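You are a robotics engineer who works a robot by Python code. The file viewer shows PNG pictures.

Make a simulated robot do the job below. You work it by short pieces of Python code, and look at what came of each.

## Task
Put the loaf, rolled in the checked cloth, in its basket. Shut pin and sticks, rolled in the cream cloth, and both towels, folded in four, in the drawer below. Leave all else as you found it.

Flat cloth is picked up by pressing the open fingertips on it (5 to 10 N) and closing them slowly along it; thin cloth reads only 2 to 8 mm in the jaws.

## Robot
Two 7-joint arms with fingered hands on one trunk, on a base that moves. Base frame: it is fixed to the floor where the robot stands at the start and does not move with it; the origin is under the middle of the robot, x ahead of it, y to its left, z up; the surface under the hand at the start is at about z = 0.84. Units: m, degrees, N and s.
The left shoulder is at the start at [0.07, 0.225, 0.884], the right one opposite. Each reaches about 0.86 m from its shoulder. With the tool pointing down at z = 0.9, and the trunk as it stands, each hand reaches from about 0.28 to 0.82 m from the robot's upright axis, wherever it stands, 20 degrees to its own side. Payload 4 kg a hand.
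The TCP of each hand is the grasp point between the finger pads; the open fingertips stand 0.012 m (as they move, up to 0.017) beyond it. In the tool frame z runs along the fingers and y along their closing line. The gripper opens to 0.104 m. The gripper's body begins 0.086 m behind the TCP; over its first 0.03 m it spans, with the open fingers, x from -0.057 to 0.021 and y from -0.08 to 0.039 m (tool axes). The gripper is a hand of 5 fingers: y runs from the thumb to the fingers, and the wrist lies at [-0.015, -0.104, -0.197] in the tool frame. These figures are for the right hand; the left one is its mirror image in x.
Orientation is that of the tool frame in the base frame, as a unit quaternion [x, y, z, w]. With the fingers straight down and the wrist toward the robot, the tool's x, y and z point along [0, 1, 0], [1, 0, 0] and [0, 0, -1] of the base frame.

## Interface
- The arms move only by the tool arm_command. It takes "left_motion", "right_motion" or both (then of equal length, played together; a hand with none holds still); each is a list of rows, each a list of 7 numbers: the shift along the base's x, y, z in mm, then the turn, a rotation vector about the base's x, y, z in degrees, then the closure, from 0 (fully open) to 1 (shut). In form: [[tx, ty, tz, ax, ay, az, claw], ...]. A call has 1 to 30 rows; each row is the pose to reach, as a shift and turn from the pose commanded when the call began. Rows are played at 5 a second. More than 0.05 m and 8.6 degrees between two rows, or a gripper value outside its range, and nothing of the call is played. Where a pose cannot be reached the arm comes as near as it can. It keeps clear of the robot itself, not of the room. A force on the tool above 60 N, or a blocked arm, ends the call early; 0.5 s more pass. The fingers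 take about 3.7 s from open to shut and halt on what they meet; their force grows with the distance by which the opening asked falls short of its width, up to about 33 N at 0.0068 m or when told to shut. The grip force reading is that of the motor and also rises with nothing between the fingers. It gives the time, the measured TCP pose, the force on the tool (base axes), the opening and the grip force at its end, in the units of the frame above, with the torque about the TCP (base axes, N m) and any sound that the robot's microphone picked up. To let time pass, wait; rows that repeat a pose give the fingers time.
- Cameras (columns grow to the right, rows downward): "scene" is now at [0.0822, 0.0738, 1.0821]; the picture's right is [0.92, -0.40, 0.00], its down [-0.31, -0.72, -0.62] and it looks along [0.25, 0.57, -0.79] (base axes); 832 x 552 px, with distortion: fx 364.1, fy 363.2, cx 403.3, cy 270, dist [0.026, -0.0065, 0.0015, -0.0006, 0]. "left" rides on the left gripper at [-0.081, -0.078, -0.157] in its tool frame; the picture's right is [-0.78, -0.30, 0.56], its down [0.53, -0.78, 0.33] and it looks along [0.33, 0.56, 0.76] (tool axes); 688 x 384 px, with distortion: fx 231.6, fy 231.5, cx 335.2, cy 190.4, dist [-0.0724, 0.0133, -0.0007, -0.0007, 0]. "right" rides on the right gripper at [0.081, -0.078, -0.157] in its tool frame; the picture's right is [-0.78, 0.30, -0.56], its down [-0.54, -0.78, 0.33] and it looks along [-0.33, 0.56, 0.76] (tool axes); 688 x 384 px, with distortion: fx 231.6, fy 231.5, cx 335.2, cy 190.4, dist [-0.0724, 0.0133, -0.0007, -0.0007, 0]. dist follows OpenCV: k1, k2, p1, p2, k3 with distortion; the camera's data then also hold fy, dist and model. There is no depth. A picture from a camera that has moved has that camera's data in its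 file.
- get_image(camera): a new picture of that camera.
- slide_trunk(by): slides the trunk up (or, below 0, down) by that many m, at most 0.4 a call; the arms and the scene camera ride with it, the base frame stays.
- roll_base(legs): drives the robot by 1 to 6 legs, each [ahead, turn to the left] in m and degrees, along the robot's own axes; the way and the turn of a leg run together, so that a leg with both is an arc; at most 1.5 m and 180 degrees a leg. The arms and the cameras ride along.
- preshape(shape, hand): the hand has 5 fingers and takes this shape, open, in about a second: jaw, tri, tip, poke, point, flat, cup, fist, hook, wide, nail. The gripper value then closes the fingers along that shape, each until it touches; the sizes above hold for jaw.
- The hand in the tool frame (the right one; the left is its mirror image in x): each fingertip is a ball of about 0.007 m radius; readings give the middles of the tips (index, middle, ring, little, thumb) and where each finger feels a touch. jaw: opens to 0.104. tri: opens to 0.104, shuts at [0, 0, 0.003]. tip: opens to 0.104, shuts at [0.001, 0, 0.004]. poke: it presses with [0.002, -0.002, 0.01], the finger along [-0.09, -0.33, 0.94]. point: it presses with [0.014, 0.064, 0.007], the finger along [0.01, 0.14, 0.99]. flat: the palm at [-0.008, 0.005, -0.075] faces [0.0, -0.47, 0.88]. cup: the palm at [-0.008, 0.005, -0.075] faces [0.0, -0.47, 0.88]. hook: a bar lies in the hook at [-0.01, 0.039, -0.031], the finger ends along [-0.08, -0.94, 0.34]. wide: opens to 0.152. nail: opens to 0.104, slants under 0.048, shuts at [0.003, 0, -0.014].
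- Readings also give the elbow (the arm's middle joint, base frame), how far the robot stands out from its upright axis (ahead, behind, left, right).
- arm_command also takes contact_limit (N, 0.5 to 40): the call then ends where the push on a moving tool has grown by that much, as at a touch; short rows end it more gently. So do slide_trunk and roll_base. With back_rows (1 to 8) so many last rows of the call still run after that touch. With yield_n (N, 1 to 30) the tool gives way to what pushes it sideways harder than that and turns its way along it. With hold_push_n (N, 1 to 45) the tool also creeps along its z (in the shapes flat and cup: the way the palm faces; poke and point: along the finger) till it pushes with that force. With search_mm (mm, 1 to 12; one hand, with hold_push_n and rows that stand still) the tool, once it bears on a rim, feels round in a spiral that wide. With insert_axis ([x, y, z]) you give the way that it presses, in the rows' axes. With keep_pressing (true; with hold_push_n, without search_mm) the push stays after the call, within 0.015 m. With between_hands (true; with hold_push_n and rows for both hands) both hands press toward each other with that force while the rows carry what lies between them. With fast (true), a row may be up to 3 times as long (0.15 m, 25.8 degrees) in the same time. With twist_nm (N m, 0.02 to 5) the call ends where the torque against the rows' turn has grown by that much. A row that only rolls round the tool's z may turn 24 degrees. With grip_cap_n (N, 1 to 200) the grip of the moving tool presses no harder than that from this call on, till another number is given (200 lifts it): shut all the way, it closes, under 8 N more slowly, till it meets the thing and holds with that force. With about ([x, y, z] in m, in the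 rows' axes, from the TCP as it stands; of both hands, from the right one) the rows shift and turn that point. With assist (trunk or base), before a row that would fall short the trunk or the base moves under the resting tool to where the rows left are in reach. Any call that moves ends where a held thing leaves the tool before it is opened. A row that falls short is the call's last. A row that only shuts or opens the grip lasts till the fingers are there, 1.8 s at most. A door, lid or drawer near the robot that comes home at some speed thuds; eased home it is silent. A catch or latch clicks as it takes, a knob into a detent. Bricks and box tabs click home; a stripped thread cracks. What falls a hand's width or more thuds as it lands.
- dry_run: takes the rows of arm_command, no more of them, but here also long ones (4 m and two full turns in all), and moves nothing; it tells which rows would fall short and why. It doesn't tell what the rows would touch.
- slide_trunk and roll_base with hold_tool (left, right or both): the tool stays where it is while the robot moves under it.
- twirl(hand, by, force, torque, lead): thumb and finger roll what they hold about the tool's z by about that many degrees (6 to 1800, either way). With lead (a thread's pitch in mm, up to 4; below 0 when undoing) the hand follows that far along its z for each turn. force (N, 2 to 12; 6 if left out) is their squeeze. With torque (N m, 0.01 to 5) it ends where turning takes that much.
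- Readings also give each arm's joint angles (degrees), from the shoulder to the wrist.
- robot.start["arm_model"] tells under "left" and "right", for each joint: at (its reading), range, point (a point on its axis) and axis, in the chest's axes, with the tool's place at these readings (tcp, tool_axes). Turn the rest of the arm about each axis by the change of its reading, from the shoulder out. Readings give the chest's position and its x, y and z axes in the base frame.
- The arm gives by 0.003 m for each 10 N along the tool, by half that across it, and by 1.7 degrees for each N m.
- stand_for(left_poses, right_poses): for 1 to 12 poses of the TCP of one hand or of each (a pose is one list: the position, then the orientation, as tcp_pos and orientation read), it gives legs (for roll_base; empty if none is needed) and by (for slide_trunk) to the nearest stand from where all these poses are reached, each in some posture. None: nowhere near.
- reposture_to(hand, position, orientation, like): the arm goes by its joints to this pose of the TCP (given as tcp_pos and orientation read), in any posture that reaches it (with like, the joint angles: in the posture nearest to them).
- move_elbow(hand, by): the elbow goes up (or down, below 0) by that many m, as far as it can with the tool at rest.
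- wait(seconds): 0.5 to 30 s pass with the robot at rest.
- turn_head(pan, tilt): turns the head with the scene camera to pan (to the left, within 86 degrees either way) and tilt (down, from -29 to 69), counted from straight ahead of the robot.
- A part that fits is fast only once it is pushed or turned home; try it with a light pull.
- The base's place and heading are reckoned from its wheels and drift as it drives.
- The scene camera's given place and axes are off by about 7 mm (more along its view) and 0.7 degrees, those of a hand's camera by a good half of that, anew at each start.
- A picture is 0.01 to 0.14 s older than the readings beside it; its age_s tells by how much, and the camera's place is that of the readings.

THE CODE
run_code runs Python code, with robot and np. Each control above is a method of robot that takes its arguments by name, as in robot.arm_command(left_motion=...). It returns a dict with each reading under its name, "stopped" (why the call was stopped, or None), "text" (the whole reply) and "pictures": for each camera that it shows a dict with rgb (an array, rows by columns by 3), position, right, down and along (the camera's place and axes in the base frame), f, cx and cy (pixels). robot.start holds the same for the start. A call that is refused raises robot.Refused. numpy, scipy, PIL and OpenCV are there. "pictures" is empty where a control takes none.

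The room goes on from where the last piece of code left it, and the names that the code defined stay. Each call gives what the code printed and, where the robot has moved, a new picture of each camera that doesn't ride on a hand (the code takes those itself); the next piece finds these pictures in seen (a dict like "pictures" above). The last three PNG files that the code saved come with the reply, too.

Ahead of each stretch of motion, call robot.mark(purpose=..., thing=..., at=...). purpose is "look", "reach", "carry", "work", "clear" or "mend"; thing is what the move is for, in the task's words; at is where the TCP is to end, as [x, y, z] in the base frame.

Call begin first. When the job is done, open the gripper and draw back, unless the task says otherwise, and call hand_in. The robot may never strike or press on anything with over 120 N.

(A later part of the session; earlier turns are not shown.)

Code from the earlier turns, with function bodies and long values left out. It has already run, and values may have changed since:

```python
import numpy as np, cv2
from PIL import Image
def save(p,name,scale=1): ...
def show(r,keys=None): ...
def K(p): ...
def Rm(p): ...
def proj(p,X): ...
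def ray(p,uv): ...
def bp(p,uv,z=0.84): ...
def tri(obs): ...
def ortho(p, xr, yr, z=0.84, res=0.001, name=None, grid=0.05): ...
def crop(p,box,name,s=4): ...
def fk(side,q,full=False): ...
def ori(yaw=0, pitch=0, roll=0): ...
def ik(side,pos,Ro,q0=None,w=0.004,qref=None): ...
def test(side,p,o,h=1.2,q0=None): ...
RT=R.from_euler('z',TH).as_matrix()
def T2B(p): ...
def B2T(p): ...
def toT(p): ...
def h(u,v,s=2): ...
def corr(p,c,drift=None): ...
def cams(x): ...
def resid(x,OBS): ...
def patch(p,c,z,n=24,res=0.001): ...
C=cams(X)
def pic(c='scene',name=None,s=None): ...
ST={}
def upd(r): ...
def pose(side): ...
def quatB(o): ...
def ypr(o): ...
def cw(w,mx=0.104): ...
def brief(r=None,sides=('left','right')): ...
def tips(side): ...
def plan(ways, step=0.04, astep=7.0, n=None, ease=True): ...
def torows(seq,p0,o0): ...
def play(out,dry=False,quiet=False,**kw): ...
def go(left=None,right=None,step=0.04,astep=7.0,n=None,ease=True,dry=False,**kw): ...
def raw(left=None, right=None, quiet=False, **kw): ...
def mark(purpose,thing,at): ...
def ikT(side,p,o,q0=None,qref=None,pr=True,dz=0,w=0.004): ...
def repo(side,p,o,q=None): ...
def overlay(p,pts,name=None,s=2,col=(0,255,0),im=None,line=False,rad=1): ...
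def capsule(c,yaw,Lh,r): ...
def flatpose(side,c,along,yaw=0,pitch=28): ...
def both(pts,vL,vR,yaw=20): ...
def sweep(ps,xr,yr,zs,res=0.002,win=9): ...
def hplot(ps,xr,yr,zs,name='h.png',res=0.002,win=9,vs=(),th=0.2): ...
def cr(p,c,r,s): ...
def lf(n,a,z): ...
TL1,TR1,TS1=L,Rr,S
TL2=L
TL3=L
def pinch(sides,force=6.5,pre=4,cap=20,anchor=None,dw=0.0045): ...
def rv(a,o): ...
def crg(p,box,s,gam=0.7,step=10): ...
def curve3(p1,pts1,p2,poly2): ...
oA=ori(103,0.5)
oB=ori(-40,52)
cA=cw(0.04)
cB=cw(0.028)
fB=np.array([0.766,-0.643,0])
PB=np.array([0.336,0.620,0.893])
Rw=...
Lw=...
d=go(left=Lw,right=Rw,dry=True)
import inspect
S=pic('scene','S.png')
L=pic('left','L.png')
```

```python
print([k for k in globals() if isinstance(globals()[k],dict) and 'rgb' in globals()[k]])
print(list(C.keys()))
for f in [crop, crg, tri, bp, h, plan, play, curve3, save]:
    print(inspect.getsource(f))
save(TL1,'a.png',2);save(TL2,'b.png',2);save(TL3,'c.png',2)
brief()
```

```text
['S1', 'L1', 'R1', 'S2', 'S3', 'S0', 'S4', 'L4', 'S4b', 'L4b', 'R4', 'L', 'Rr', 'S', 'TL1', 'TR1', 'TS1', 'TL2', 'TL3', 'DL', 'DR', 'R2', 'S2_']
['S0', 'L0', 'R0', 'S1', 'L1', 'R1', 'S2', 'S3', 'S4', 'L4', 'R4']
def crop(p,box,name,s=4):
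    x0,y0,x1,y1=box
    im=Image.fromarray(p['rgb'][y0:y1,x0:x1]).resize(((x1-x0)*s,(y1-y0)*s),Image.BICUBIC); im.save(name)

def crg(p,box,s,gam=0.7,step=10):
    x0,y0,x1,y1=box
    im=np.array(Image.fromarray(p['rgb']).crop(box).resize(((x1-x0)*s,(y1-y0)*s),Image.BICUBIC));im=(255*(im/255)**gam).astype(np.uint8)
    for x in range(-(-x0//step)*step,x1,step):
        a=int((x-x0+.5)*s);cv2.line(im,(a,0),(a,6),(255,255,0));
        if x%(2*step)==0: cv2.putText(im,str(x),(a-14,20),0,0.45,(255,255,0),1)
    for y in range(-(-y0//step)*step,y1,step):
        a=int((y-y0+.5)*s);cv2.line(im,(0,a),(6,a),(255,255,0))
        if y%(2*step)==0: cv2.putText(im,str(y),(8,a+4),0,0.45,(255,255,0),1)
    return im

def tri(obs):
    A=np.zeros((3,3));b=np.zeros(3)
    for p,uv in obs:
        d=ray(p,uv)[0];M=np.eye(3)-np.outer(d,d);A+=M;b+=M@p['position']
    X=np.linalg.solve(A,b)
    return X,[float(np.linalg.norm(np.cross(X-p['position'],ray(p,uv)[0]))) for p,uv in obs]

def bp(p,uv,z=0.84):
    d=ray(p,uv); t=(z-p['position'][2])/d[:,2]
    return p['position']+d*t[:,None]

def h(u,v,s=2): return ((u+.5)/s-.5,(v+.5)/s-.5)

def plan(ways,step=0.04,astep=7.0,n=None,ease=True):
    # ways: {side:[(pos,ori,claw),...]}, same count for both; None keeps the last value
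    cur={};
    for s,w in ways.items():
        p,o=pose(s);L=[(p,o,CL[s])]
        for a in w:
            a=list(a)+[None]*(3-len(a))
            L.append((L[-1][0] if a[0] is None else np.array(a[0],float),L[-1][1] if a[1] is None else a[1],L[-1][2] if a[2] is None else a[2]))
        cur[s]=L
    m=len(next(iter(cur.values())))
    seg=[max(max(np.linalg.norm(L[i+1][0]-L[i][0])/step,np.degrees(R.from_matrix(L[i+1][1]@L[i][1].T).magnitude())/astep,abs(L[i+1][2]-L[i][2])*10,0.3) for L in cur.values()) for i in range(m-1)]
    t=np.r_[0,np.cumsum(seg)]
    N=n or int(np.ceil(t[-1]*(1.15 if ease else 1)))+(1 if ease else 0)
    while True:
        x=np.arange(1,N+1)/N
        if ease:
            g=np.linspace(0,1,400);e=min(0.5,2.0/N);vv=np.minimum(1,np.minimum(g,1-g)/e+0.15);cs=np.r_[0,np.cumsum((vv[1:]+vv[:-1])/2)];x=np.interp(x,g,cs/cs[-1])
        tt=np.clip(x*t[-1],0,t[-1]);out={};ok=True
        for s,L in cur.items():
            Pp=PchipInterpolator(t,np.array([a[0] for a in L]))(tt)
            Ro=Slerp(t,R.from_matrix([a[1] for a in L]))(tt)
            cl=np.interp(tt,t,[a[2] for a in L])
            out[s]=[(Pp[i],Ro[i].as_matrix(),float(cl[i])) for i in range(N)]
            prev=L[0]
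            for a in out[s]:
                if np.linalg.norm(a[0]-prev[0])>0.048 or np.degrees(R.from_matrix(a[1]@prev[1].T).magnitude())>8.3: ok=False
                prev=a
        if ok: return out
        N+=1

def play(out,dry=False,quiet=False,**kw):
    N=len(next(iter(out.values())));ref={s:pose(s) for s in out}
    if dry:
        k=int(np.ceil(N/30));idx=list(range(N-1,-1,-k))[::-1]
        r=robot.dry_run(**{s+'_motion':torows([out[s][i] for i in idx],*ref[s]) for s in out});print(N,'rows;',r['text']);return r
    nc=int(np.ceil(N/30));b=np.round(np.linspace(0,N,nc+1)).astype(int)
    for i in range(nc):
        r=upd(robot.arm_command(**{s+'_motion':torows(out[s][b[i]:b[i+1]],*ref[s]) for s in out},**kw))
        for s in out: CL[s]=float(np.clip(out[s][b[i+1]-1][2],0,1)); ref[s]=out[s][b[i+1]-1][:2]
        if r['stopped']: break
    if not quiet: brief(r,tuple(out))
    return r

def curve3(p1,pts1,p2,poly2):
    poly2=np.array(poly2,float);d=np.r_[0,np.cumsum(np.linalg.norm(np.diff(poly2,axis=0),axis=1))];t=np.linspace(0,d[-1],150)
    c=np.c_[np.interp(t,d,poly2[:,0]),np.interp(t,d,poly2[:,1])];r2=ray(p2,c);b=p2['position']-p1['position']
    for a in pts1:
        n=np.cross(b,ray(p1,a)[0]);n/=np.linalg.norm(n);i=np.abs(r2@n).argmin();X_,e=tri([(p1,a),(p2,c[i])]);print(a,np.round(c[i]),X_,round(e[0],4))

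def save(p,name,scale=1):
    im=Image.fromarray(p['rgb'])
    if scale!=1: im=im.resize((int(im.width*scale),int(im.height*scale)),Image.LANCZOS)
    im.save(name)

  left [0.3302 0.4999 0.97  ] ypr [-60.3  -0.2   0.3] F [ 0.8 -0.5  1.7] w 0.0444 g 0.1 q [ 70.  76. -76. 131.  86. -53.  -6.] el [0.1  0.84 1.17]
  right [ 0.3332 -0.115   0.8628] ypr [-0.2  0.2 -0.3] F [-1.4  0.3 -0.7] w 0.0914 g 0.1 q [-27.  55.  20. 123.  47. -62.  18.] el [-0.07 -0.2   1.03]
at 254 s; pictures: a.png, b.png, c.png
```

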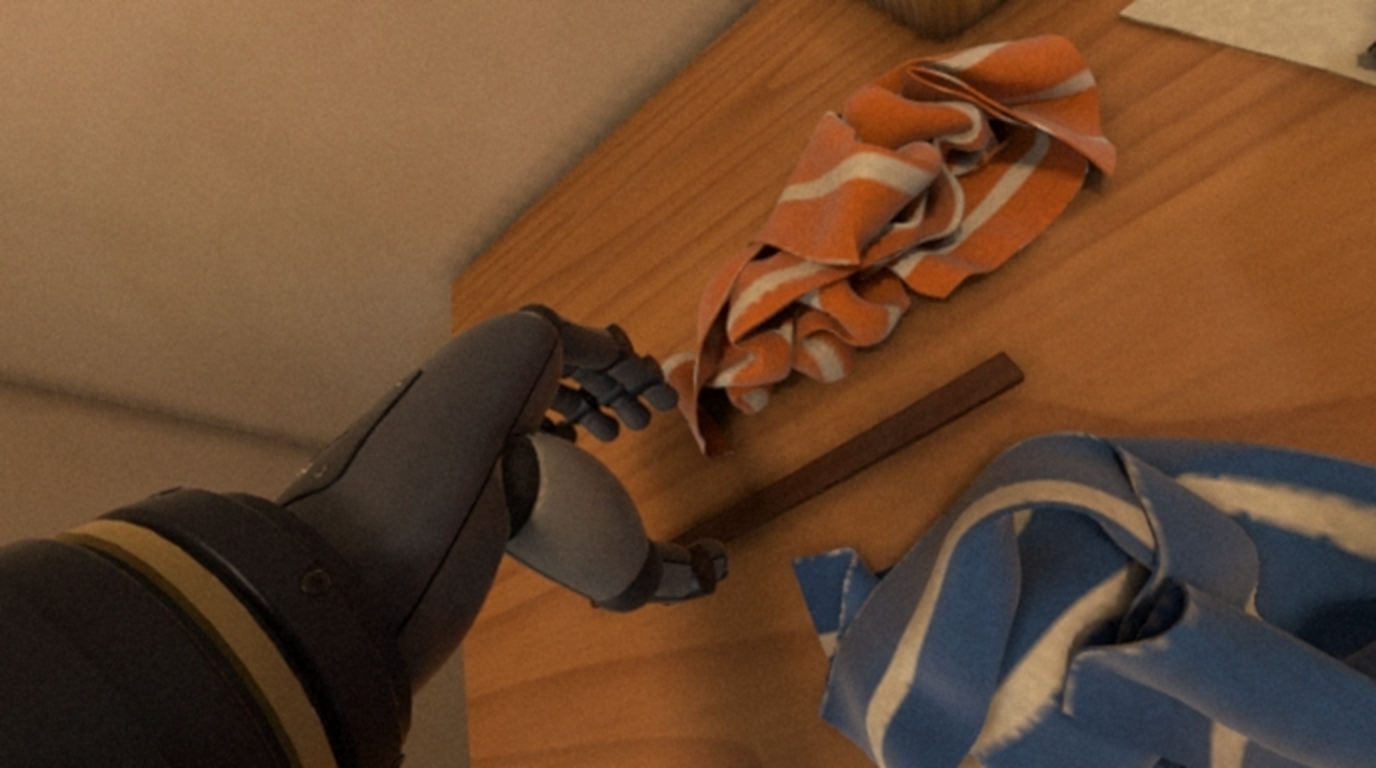

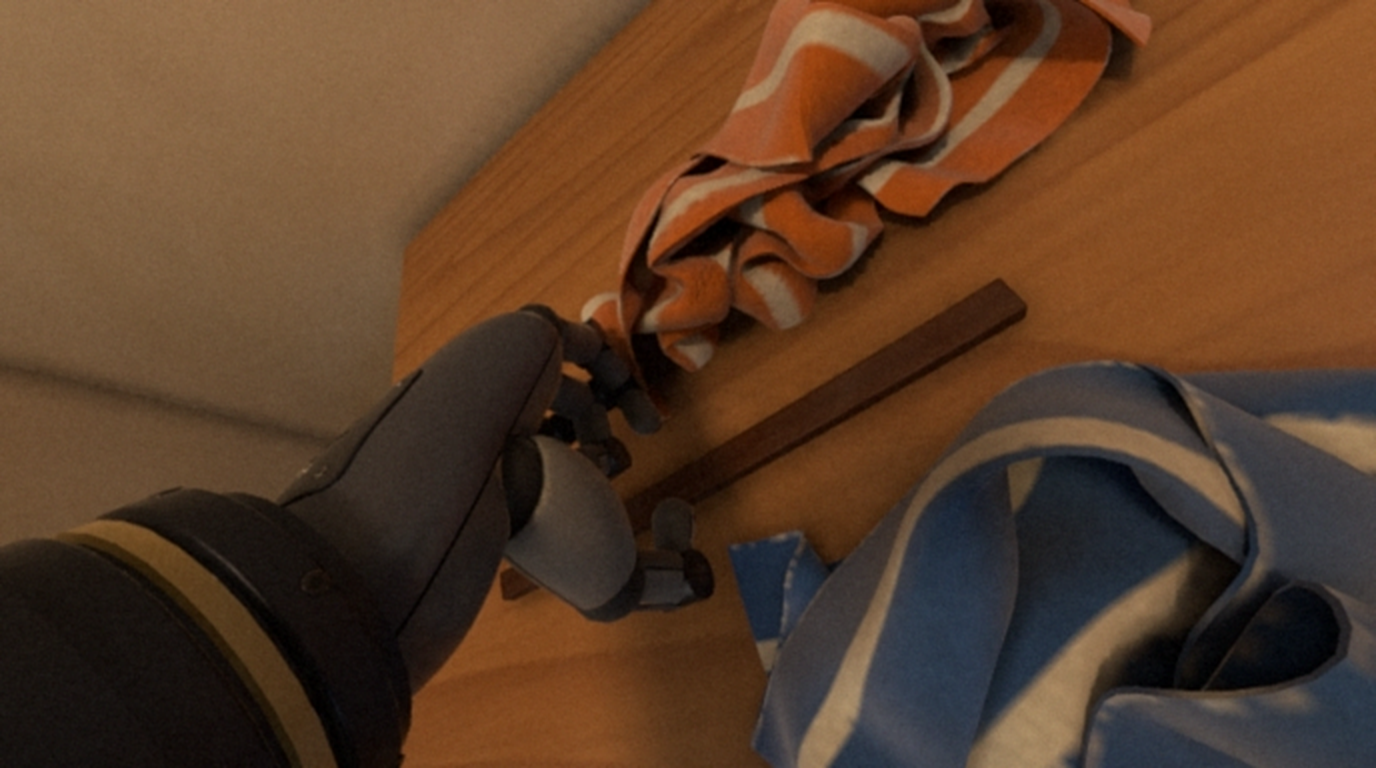

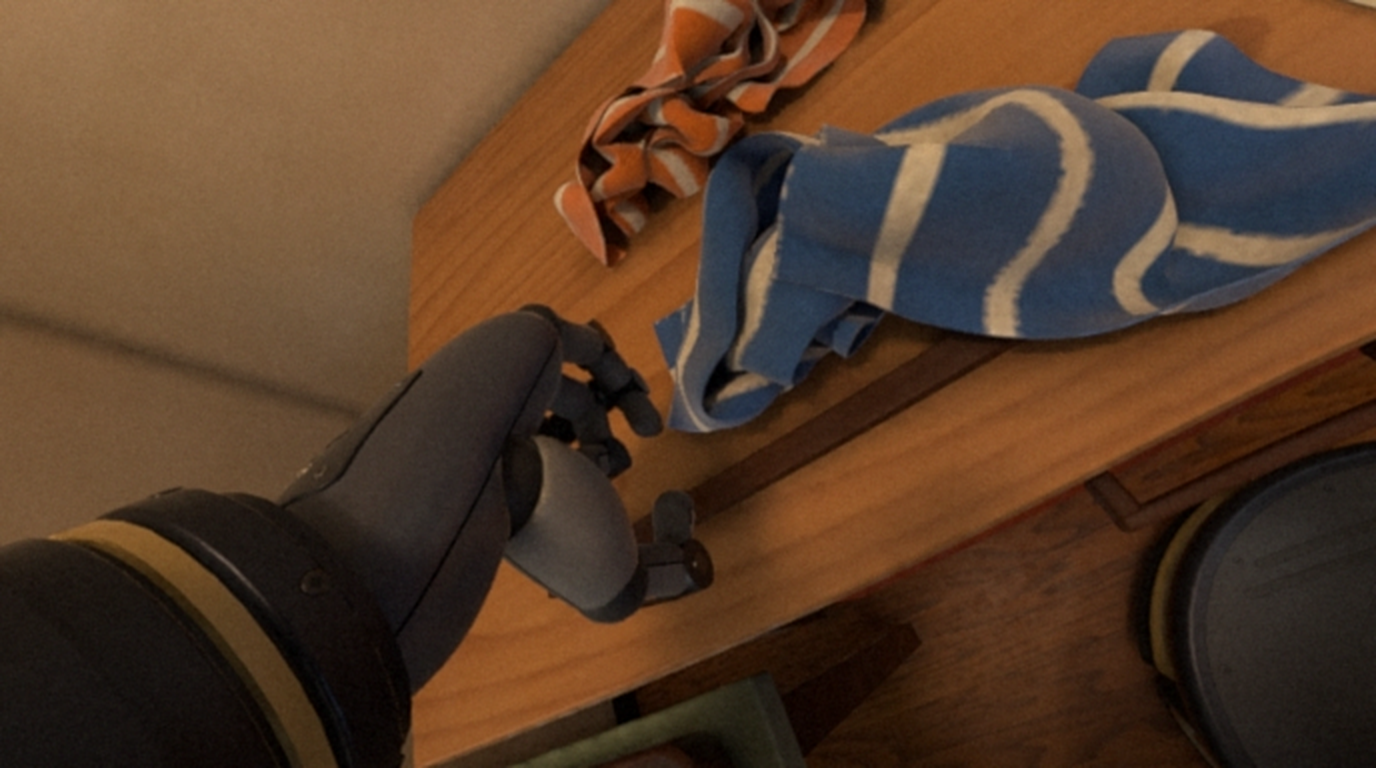

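```python
for j in robot.start['arm_model']['left']['joints'] if isinstance(robot.start['arm_model']['left'],dict) and 'joints' in robot.start['arm_model']['left'] else []: print(j['range'])
print(robot.start['arm_model']['left'])
for q0 in ([-10,89,-47,108,54,52,6],[70,76,-76,131,86,-53,-6],[20,50,-40,120,0,-30,0],[0,40,-20,130,-60,-30,0],[-30,40,-20,130,60,30,0]):
    for p,o in ((Lw[3][0],oB),(PB,oB),([0.36,0.55,1.15],ori(-30)),([0.33,0.46,0.87],ori(-30))):
        q0=ikT('left',np.array(p),o,np.array(q0,float))
    print()
```

```text
{'at': [19.21, 88.42, 28.09, 125.27, 94.74, -99.28, 35.04], 'range': [[-66.0, 170.0], [-23.0, 147.0], [-147.0, 147.0], [2.0, 144.0], [-164.0, 164.0], [-115.0, 115.0], [-172.0, 172.0]], 'point': [[0.0699, 0.1548, 0.0001], [0.0699, 0.2248, 0.0001], [0.0708, 0.3238, -0.0024], [0.0864, 0.5549, 0.0063], [0.1488, 0.5152, 0.0754], [0.2644, 0.3957, 0.205], [0.2975, 0.3958, 0.161]], 'axis': [[0.0, -1.0, -0.0002], [0.9443, -0.0001, 0.3291], [-0.0091, -0.9996, 0.0258], [0.7349, -0.0242, -0.6778], [-0.5484, 0.5667, -0.6149], [-0.4583, -0.8187, -0.3458], [-0.6018, -0.0004, 0.7986]], 'slides': [False, False, False, False, False, False, False], 'tcp': [0.3689, 0.3808, 0.0077], 'tool_axes': [[-0.0003, 1.0, 0.0003], [1.0, 0.0003, 0.0], [0.0, 0.0003, -1.0]]}
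left [0.294 0.655 0.897] [ -3.  96. -63. 107.  55.  63.   5.] err 0.000 0.0 elbow [0.01 0.86 1.22]
left [0.336 0.62  0.893] [-10.  89. -47. 108.  54.  52.   6.] err 0.000 0.0 elbow [0.02 0.86 1.18]
left [0.36 0.55 1.15] [-10. 114.  28. 127. 108. -54.  19.] err 0.000 0.0 elbow [0.05 0.82 1.34]
left [0.33 0.46 0.87] [-64. 139.  24. 135.  10. -40. 107.] err 0.001 0.1 elbow [0.24 0.73 1.3 ]

left [0.294 0.655 0.897] [ -3.  96. -63. 107.  55.  63.   5.] err 0.000 0.0 elbow [0.01 0.86 1.22]
left [0.336 0.62  0.893] [-10.  89. -47. 108.  54.  52.   6.] err 0.000 0.0 elbow [0.02 0.86 1.18]
left [0.36 0.55 1.15] [-10. 114.  28. 127. 108. -54.  19.] err 0.000 0.0 elbow [0.05 0.82 1.34]
left [0.33 0.46 0.87] [-64. 139.  24. 135.  10. -40. 107.] err 0.001 0.1 elbow [0.24 0.73 1.3 ]

left [0.294 0.655 0.897] [ -3.  96. -63. 107.  55.  63.   5.] err 0.000 0.0 elbow [0.01 0.86 1.22]
left [0.336 0.62  0.893] [-10.  89. -47. 108.  54.  52.   6.] err 0.000 0.0 elbow [0.02 0.86 1.18]
left [0.36 0.55 1.15] [-10. 114.  28. 127. 108. -54.  19.] err 0.000 0.0 elbow [0.05 0.82 1.34]
left [0.33 0.46 0.87] [-64. 139.  24. 135.  10. -40. 107.] err 0.001 0.1 elbow [0.24 0.73 1.3 ]

left [0.294 0.655 0.897] [-61.  62.  22. 107.  10.  45.  40.] err 0.000 0.0 elbow [-0.12  0.82  1.11]
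left [0.336 0.62  0.893] [-48.  68.   7. 108.  20.  38.  31.] err 0.000 0.0 elbow [-0.07  0.83  1.11]
left [0.36 0.55 1.15] [-10. 114.  28. 127. 108. -54.  19.] err 0.000 0.0 elbow [0.05 0.82 1.34]
left [0.33 0.46 0.87] [-64. 139.  24. 135.  10. -40. 107.] err 0.001 0.1 elbow [0.24 0.73 1.3 ]

left [0.294 0.655 0.897] [-61.  62.  22. 107.  10.  45.  40.] err 0.000 0.0 elbow [-0.12  0.82  1.11]
left [0.336 0.62  0.893] [-48.  68.   7. 108.  20.  38.  31.] err 0.000 0.0 elbow [-0.07  0.83  1.11]
left [0.36 0.55 1.15] [-10. 114.  28. 127. 108. -54.  19.] err 0.000 0.0 elbow [0.05 0.82 1.34]
left [0.33 0.46 0.87] [-64. 139.  24. 135.  10. -40. 107.] err 0.001 0.1 elbow [0.24 0.73 1.3 ]
at 254 s; pictures: none, as the robot has not moved
```

```python
def jpath(side,q1,n=8):
    q0=np.array(ST[side+'_joint angles']);A=np.array(ST['chest axes']);c=np.array(ST['chest position'])
    for t in np.linspace(0,1,n+1):
        p,Rc,pts,axs=fk(side,q0+(q1-q0)*t,True);print('  ',np.round(B2T(A.T@p+c),3),np.round(ypr(RT.T@A.T@Rc)),'el',np.round(B2T(A.T@pts[3]+c),2))
P0=np.array([0.285,0.663,0.945])
for qr in ([-40,65,0,110,20,40,30],[-20,70,-30,112,40,50,20],[0,75,-50,115,55,55,10]):
    q=ikT('left',P0,oB,np.array(qr,float),qref=qr);jpath('left',q)
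```

```text
left [0.285 0.663 0.945] [-64.  53.  36. 114.  -6.  44.  59.] err 0.000 0.0 elbow [-0.16  0.8   1.11]
   [0.33 0.5  0.97] [-60.  -0.   0.] el [0.1  0.84 1.18]
   [0.378 0.473 0.975] [-53.  13.   1.] el [0.1  0.84 1.14]
   [0.417 0.461 0.987] [-46.  27.  -1.] el [0.09 0.83 1.11]
   [0.442 0.469 1.   ] [-40.  39.  -4.] el [0.07 0.83 1.08]
   [0.45  0.498 1.007] [-36.  50.  -7.] el [0.03 0.82 1.06]
   [0.439 0.539 1.004] [-34.  57.  -7.] el [-0.01  0.82  1.05]
   [0.406 0.584 0.991] [-33.  61.  -6.] el [-0.06  0.81  1.05]
   [0.354 0.626 0.97 ] [-35.  59.  -3.] el [-0.11  0.81  1.07]
   [0.285 0.663 0.945] [-40.  52.   0.] el [-0.16  0.8   1.11]
left [0.285 0.663 0.945] [-15. 107. -56. 114.  61.  71.   3.] err 0.000 0.0 elbow [0.04 0.85 1.28]
   [0.33 0.5  0.97] [-60.  -0.   0.] el [0.1  0.84 1.18]
   [0.35  0.505 0.949] [-53.   9.  -2.] el [0.07 0.85 1.17]
   [0.365 0.524 0.93 ] [-46.  17.  -4.] el [0.05 0.85 1.17]
   [0.372 0.552 0.916] [-40.  23.  -4.] el [0.03 0.85 1.18]
   [0.369 0.583 0.908] [-36.  30.  -3.] el [0.02 0.86 1.2 ]
   [0.358 0.613 0.907] [-34.  35.  -2.] el [0.01 0.86 1.22]
   [0.339 0.638 0.913] [-34.  41.  -1.] el [0.01 0.85 1.24]
   [0.314 0.654 0.926] [-36.  47.   0.] el [0.02 0.85 1.26]
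   [0.285 0.663 0.945] [-40.  52.  -0.] el [0.04 0.85 1.28]
left [0.285 0.663 0.945] [ -3. 105. -65. 114.  58.  67.   6.] err 0.000 0.0 elbow [0.02 0.85 1.27]
   [0.33 0.5  0.97] [-60.  -0.   0.] el [0.1  0.84 1.18]
   [0.351 0.505 0.95 ] [-53.   9.  -2.] el [0.08 0.85 1.17]
   [0.368 0.522 0.933] [-46.  16.  -3.] el [0.05 0.85 1.17]
   [0.376 0.548 0.92 ] [-41.  23.  -3.] el [0.03 0.85 1.18]
   [0.374 0.578 0.912] [-37.  30.  -3.] el [0.02 0.86 1.19]
   [0.364 0.607 0.91 ] [-35.  36.  -2.] el [0.01 0.86 1.21]
   [0.344 0.631 0.915] [-35.  41.  -1.] el [0.   0.86 1.23]
   [0.317 0.65  0.927] [-36.  47.   0.] el [0.01 0.85 1.25]
   [0.285 0.663 0.945] [-40.  52.  -0.] el [0.02 0.85 1.27]
at 254 s; pictures: none, as the robot has not moved
```

```python
P0=np.array([0.285,0.663,0.968])
q=ikT('left',P0,oB,np.array([-50,60,15,112,10,42,40.]),qref=[-50,60,15,112,10,42,40]);jpath('left',q)
mark('reach','blue towel',PB)
repo('left',P0,oB,q)
Lw2=[(P0,oB,cB),([0.285,0.663,0.955],oB,cB),([0.287,0.661,0.925],oB,cB),Lw[3]]
r=go(left=Lw2,right=Rw,dry=True)
```

```text
left [0.285 0.663 0.968] [-64.  51.  41. 116. -11.  43.  67.] err 0.000 0.0 elbow [-0.17  0.79  1.1 ]
   [0.33 0.5  0.97] [-60.  -0.   0.] el [0.1  0.84 1.18]
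   [0.38 0.47 0.98] [-52.  14.   1.] el [0.1  0.84 1.14]
   [0.418 0.455 0.998] [-46.  28.  -1.] el [0.09 0.83 1.11]
   [0.443 0.463 1.018] [-40.  42.  -5.] el [0.07 0.82 1.08]
   [0.451 0.493 1.031] [-36.  53.  -8.] el [0.03 0.82 1.05]
   [0.439 0.536 1.031] [-34.  61.  -8.] el [-0.02  0.81  1.04]
   [0.406 0.583 1.019] [-34.  64.  -6.] el [-0.07  0.81  1.04]
   [0.354 0.625 0.997] [-35.  61.  -3.] el [-0.12  0.8   1.06]
   [0.285 0.663 0.968] [-40.  52.   0.] el [-0.17  0.79  1.1 ]
t 258.5 stopped: None []
  left [0.2853 0.6635 0.9684] ypr [-40.   52.2   0.2] F [2.4 0.3 1.4] w 0.0444 g 0.0 q [-61.  48.  41. 116. -17.  44.  72.] el [-0.17  0.78  1.09]
22 rows; every row is in reach
left fingertips at the last pose, as now bent (base frame): [[0.167, 0.686, 0.917], [0.175, 0.701, 0.918], [0.18, 0.717, 0.919], [0.18, 0.735, 0.929], [0.137, 0.709, 0.871]]
right fingertips at the last pose, as now bent (base frame): [[0.229, 0.588, 0.892], [0.244, 0.595, 0.891], [0.26, 0.602, 0.895], [0.273, 0.608, 0.912], [0.28, 0.493, 0.892]]
at 259 s; pictures: scene
```

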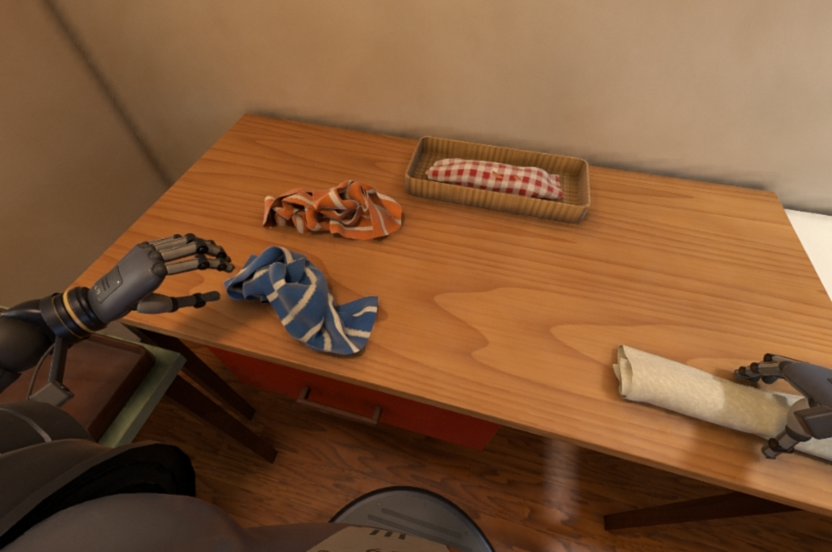

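```python
BL1=pic('left');BS1=pic('scene')
def ov(p,pts,name,s=2,box=None):
    im=np.array(Image.fromarray(p['rgb']).resize((p['rgb'].shape[1]*s,p['rgb'].shape[0]*s),Image.LANCZOS));im=(255*(im/255)**0.8).astype(np.uint8)
    for k,X in pts.items():
        a=(proj(p,np.array([X],float))[0]+.5)*s;cv2.circle(im,(int(a[0]),int(a[1])),4,(255,255,0),1);cv2.putText(im,k,(int(a[0])+5,int(a[1])-5),0,0.5,(255,255,0),1)
    if box is not None: im=im[box[1]*s:box[3]*s,box[0]*s:box[2]*s]
    Image.fromarray(im).save(name)
pts=dict(A=(0.393,0.466,0.843),B=(0.346,0.657,0.904),P=PB,th=PB-oB[:,1]*0.021,fi=PB+oB[:,1]*0.021)
ov(BL1,pts,'a.png');ov(BS1,pts,'b.png',5,(200,160,420,370))
```

```text
at 259 s; pictures: a.png, b.png
```

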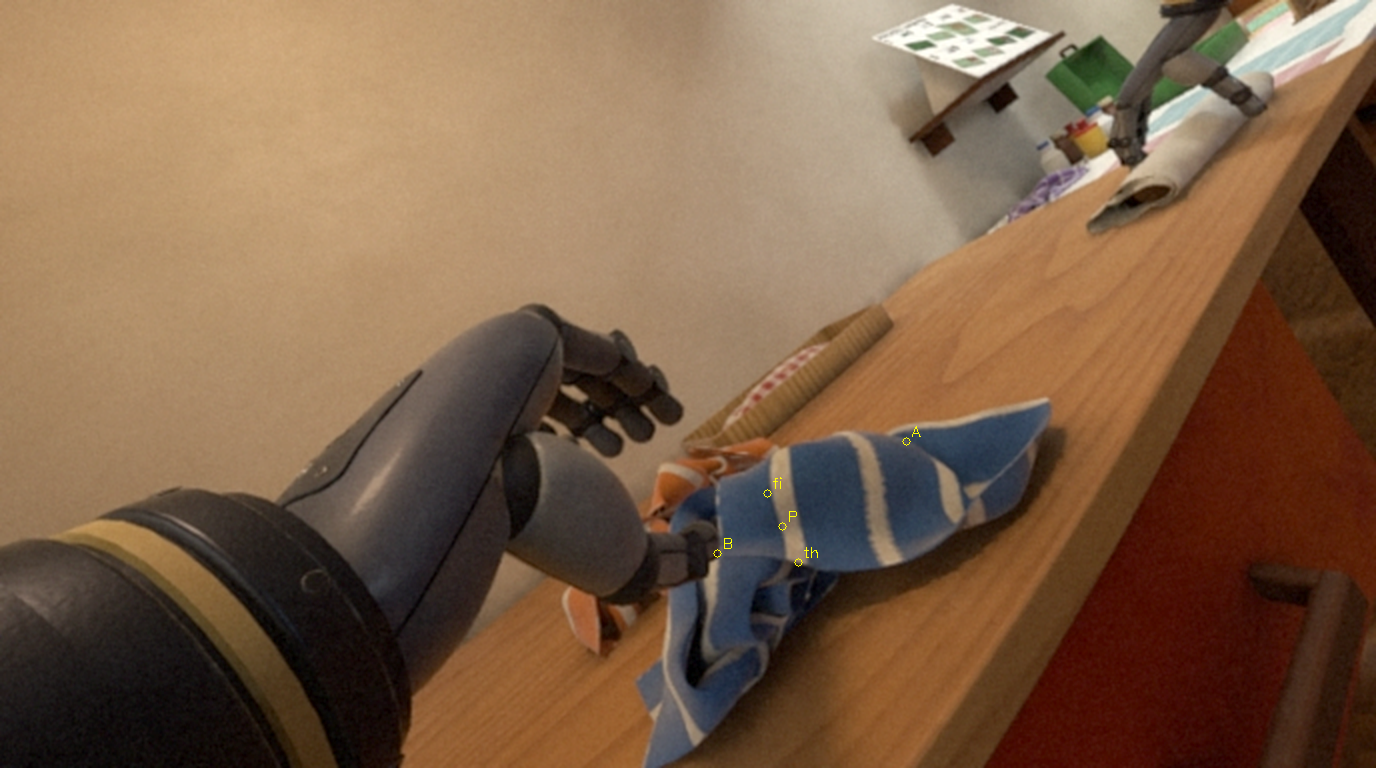

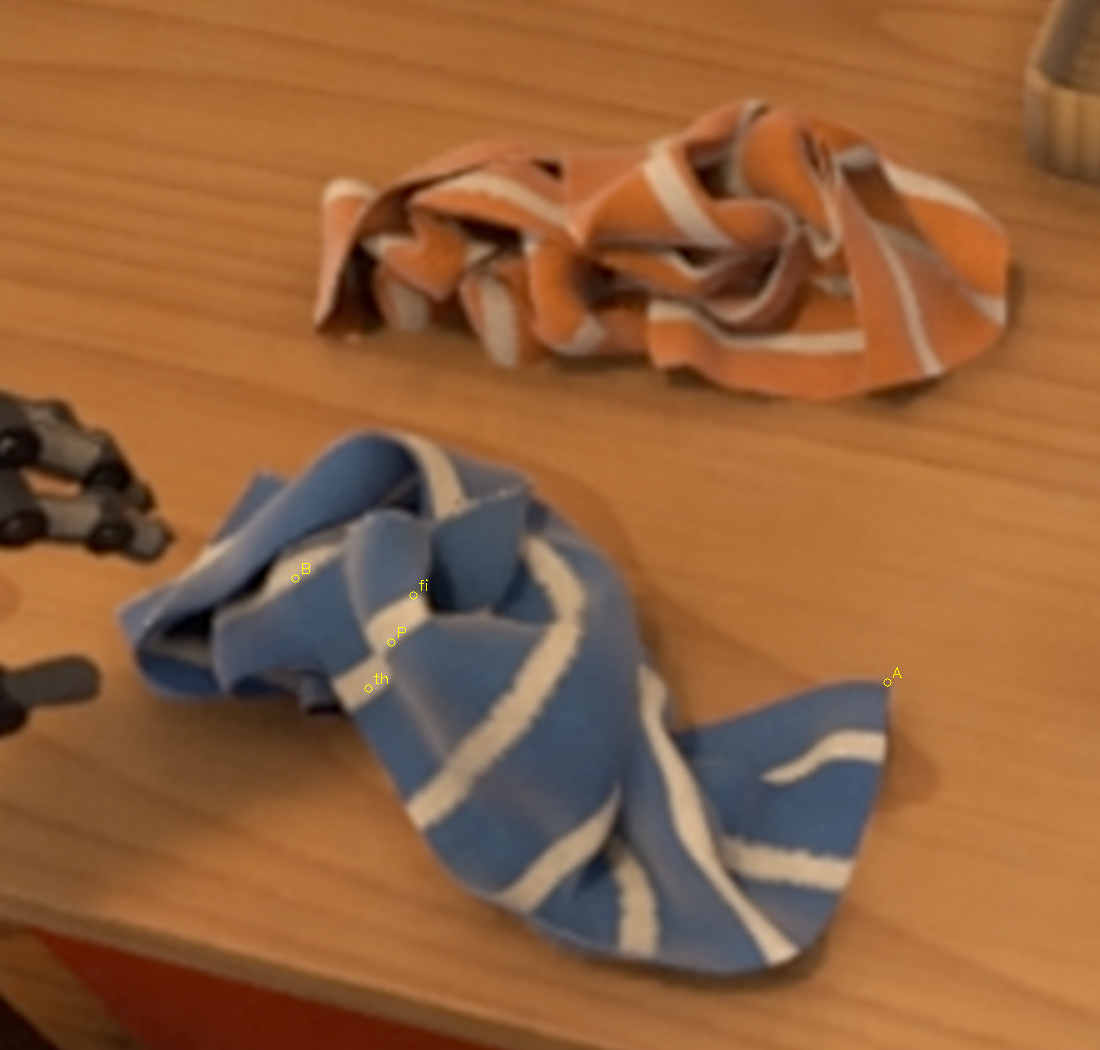

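```python
mark('reach','blue towel',Rw[-1][0])
r=go(left=Lw2,right=Rw)
BL2=pic('left');BR2=pic('right')
pts['rt']=tips('right')[4]*[1,1,0]+[0,0,0.843];pts['ri']=tips('right')[0]*[1,1,0]+[0,0,0.843];pts['rm']=tips('right')[1]*[1,1,0]+[0,0,0.843];pts['rr']=tips('right')[2]*[1,1,0]+[0,0,0.843]
ov(BL2,pts,'a.png');ov(BR2,pts,'b.png')
print(tips('left'));print(tips('right'))
```

```text
t 263.4 stopped: None ["left joints allow a turn about the tool's z of: [360.0, -200.0]", "right joints allow a turn about the tool's z of: [100.0, -50.0]"]
  left [0.2939 0.655  0.8971] ypr [-40.   51.9  -0.3] F [2.  1.6 1.7] w 0.0269 g 0.0 q [-47.  42.  28. 108. -28.  48.  72.] el [-0.16  0.76  1.03]
  right [0.3636 0.4775 0.8947] ypr [103.3   0.2   0.3] F [-0.2 -0.2 -0.5] w 0.0403 g 0.0 q [ 56.  -2. -65.  79.  72. -74. -36.] el [0.27 0.1  1.03]
[[0.3031 0.6403 0.9115]
 [0.3135 0.6525 0.9106]
 [0.3217 0.6672 0.9136]
 [0.3261 0.6847 0.9234]
 [0.2853 0.6623 0.8779]]
[[0.3515 0.5019 0.8907]
 [0.3684 0.5056 0.8907]
 [0.3835 0.5109 0.8947]
 [0.398  0.5166 0.9073]
 [0.3696 0.4509 0.8919]]
at 263 s; pictures: scene, a.png, b.png
```

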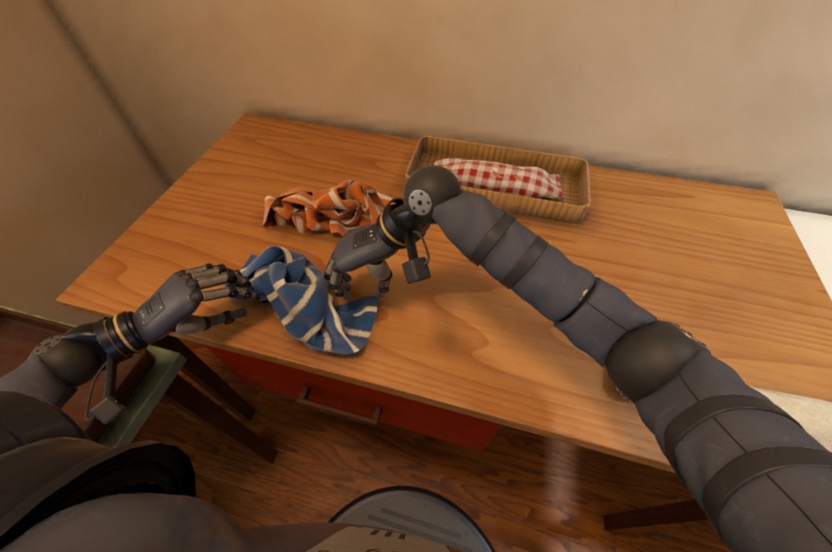

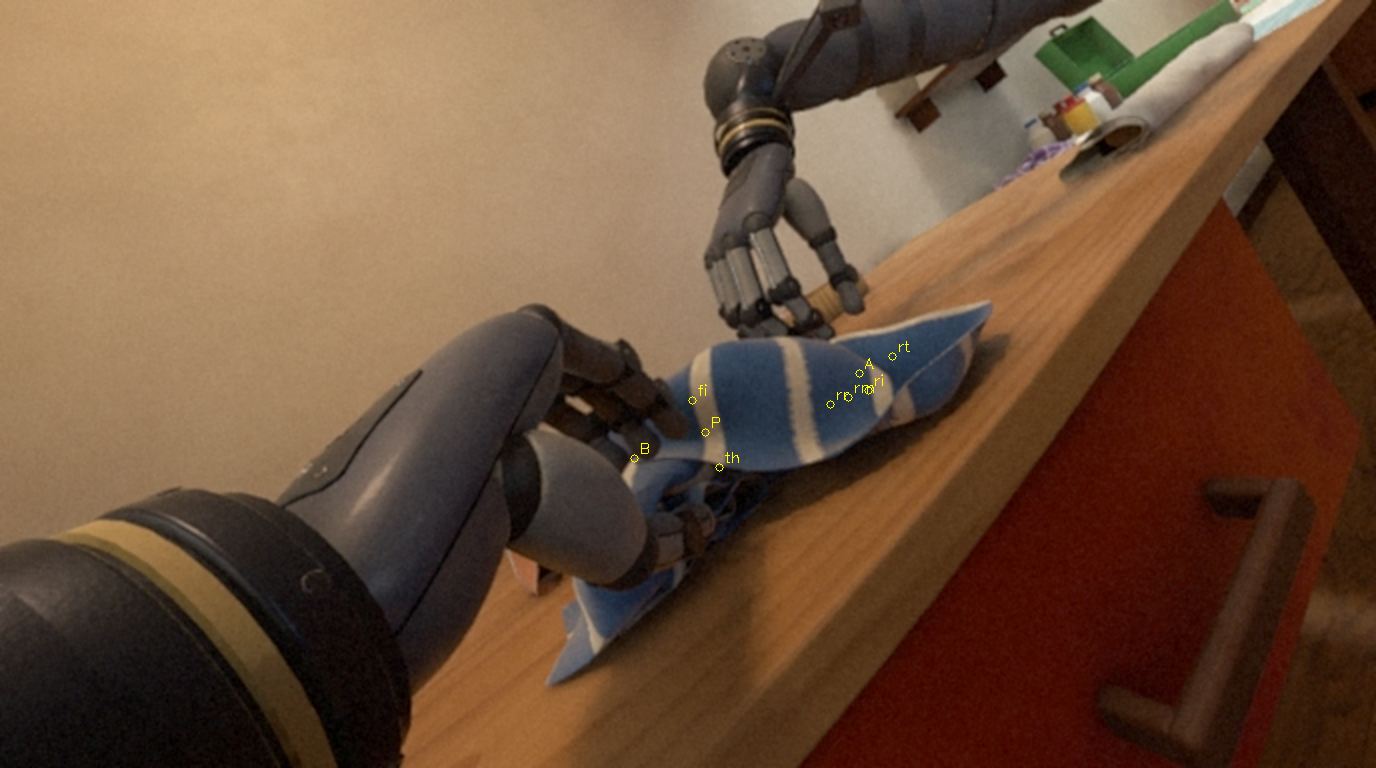

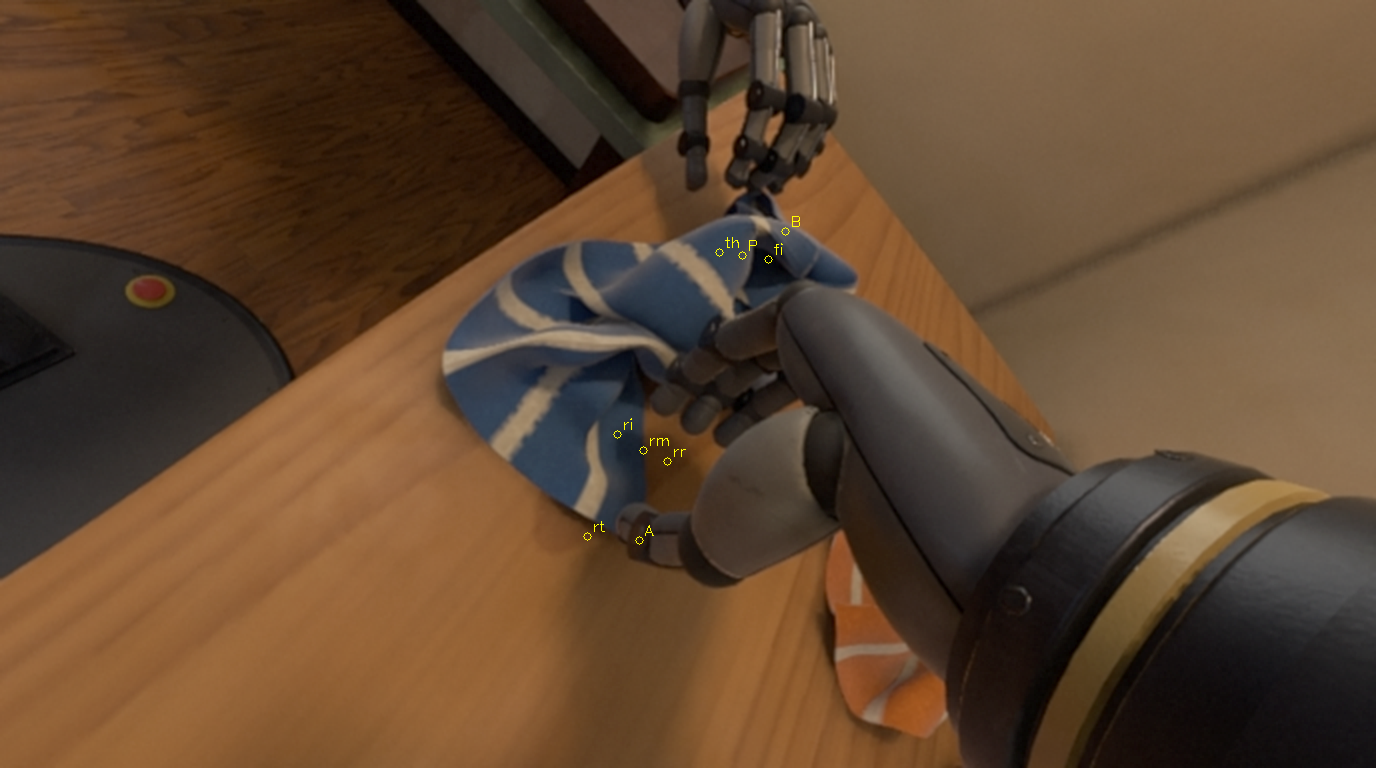

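```python
a=crg(BL1,(330,200,460,330),7,0.55);b=crg(BL2,(290,160,420,290),7,0.55)
Image.fromarray(np.hstack([a,b])).save('a.png')
print(tri([(BL1,h(797,563)),(BL2,h(712,463))]))
print(tri([(BL1,h(891,563)),(BL2,h(813,462))]))
hplot([TL3,BL1,BL2,BS1,TL1],(0.27,0.45),(0.50,0.78),np.arange(0.84,0.95,0.002),vs=(0.60,0.615,0.63,0.645,0.66));
```

```text
(array([0.3153, 0.6335, 0.8829]), [0.0002798916618198944, 0.0002798916618198023])
(array([0.2952, 0.5991, 0.857 ]), [0.0001110856127317891, 0.00011108561273186232])
at 263 s; pictures: a.png, h.png
```

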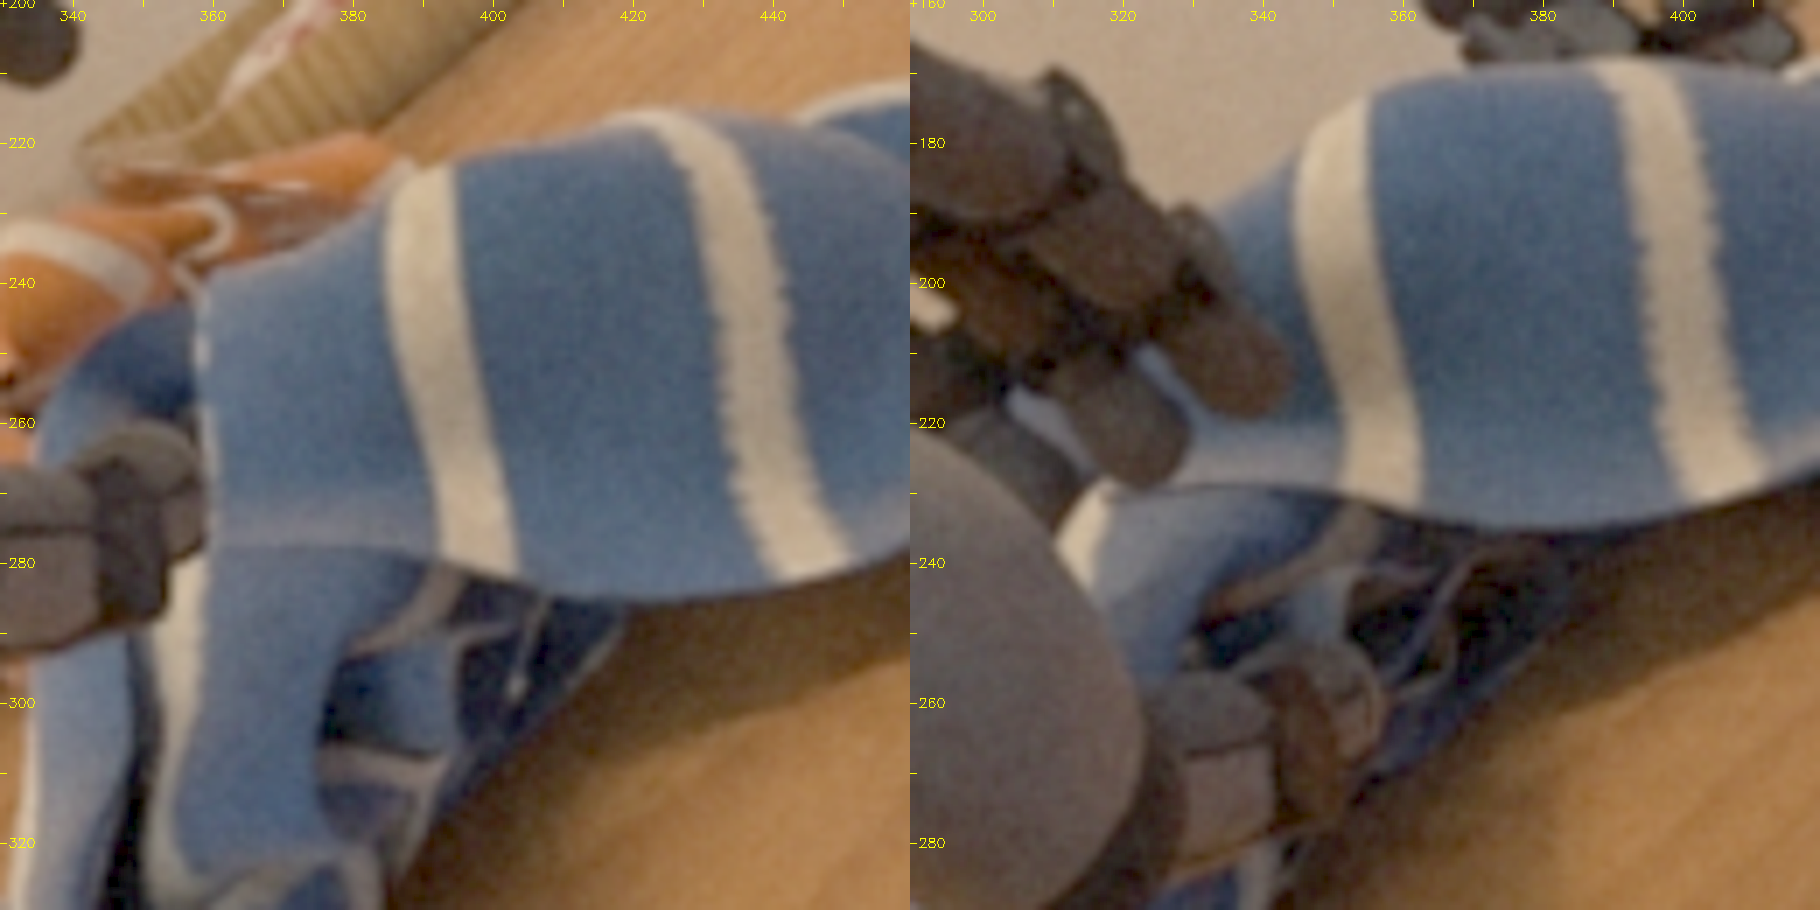

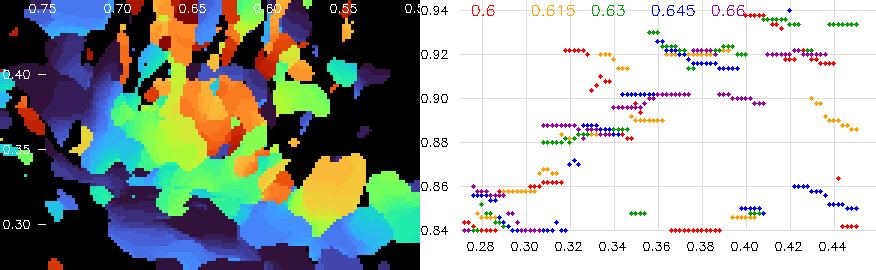

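```python
print(tri([(BL1,(380,291)),(BL2,(333,246))]))
oB2=ori(-40,60)
thl=np.array(ST['left_fingertips'])[4];print(thl)
PB2=np.array([0.334,0.629,0.877])-oB2@thl;print(PB2)
mark('reach','blue towel',PB2)
Lw3=[(PB2-0.035*np.r_[fB[:2],0]+[0,0,-0.002],oB2,cB),(PB2,oB2,cB)]
Rw3=[([0.362,0.479,0.868],oA,cA),([0.362,0.479,0.855],oA,cA)]
r=go(left=Lw3,right=Rw3,step=0.012)
BL3=pic('left');BR3=pic('right');BS3=pic('scene')
Image.fromarray(np.hstack([crg(BL3,(270,150,420,300),6,0.55),crg(BS3,(210,220,360,370),6,0.7)])).save('a.png');ov(BR3,{},'b.png')
print(tips('left'))
```

```text
(array([0.3257, 0.6551, 0.8839]), [0.0028110036187024732, 0.0028110036187025487])
[ 0.0002 -0.0221  0.003 ]
[0.3403 0.6234 0.8976]
t 265.3 stopped: None ["left joints allow a turn about the tool's z of: [230.0, -210.0]", "right joints allow a turn about the tool's z of: [100.0, -50.0]"]
  left [0.3402 0.6233 0.8973] ypr [-40.1  59.8   0.2] F [ 1.2 -0.6  1.6] w 0.0269 g 0.0 q [-33.  39.  18. 103. -27.  48.  68.] el [-0.12  0.74  0.98]
  right [0.362  0.4793 0.8549] ypr [102.8   0.8  -0.3] F [-0.4  0.5 -0.2] w 0.0403 g 0.0 q [ 54.  -1. -70.  77.  72. -68. -38.] el [0.27 0.1  1.02]
[[0.3477 0.6099 0.9138]
 [0.3582 0.622  0.913 ]
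 [0.3661 0.6369 0.9158]
 [0.3695 0.6551 0.9245]
 [0.3339 0.629  0.8767]]
at 265 s; pictures: scene, a.png, b.png
```

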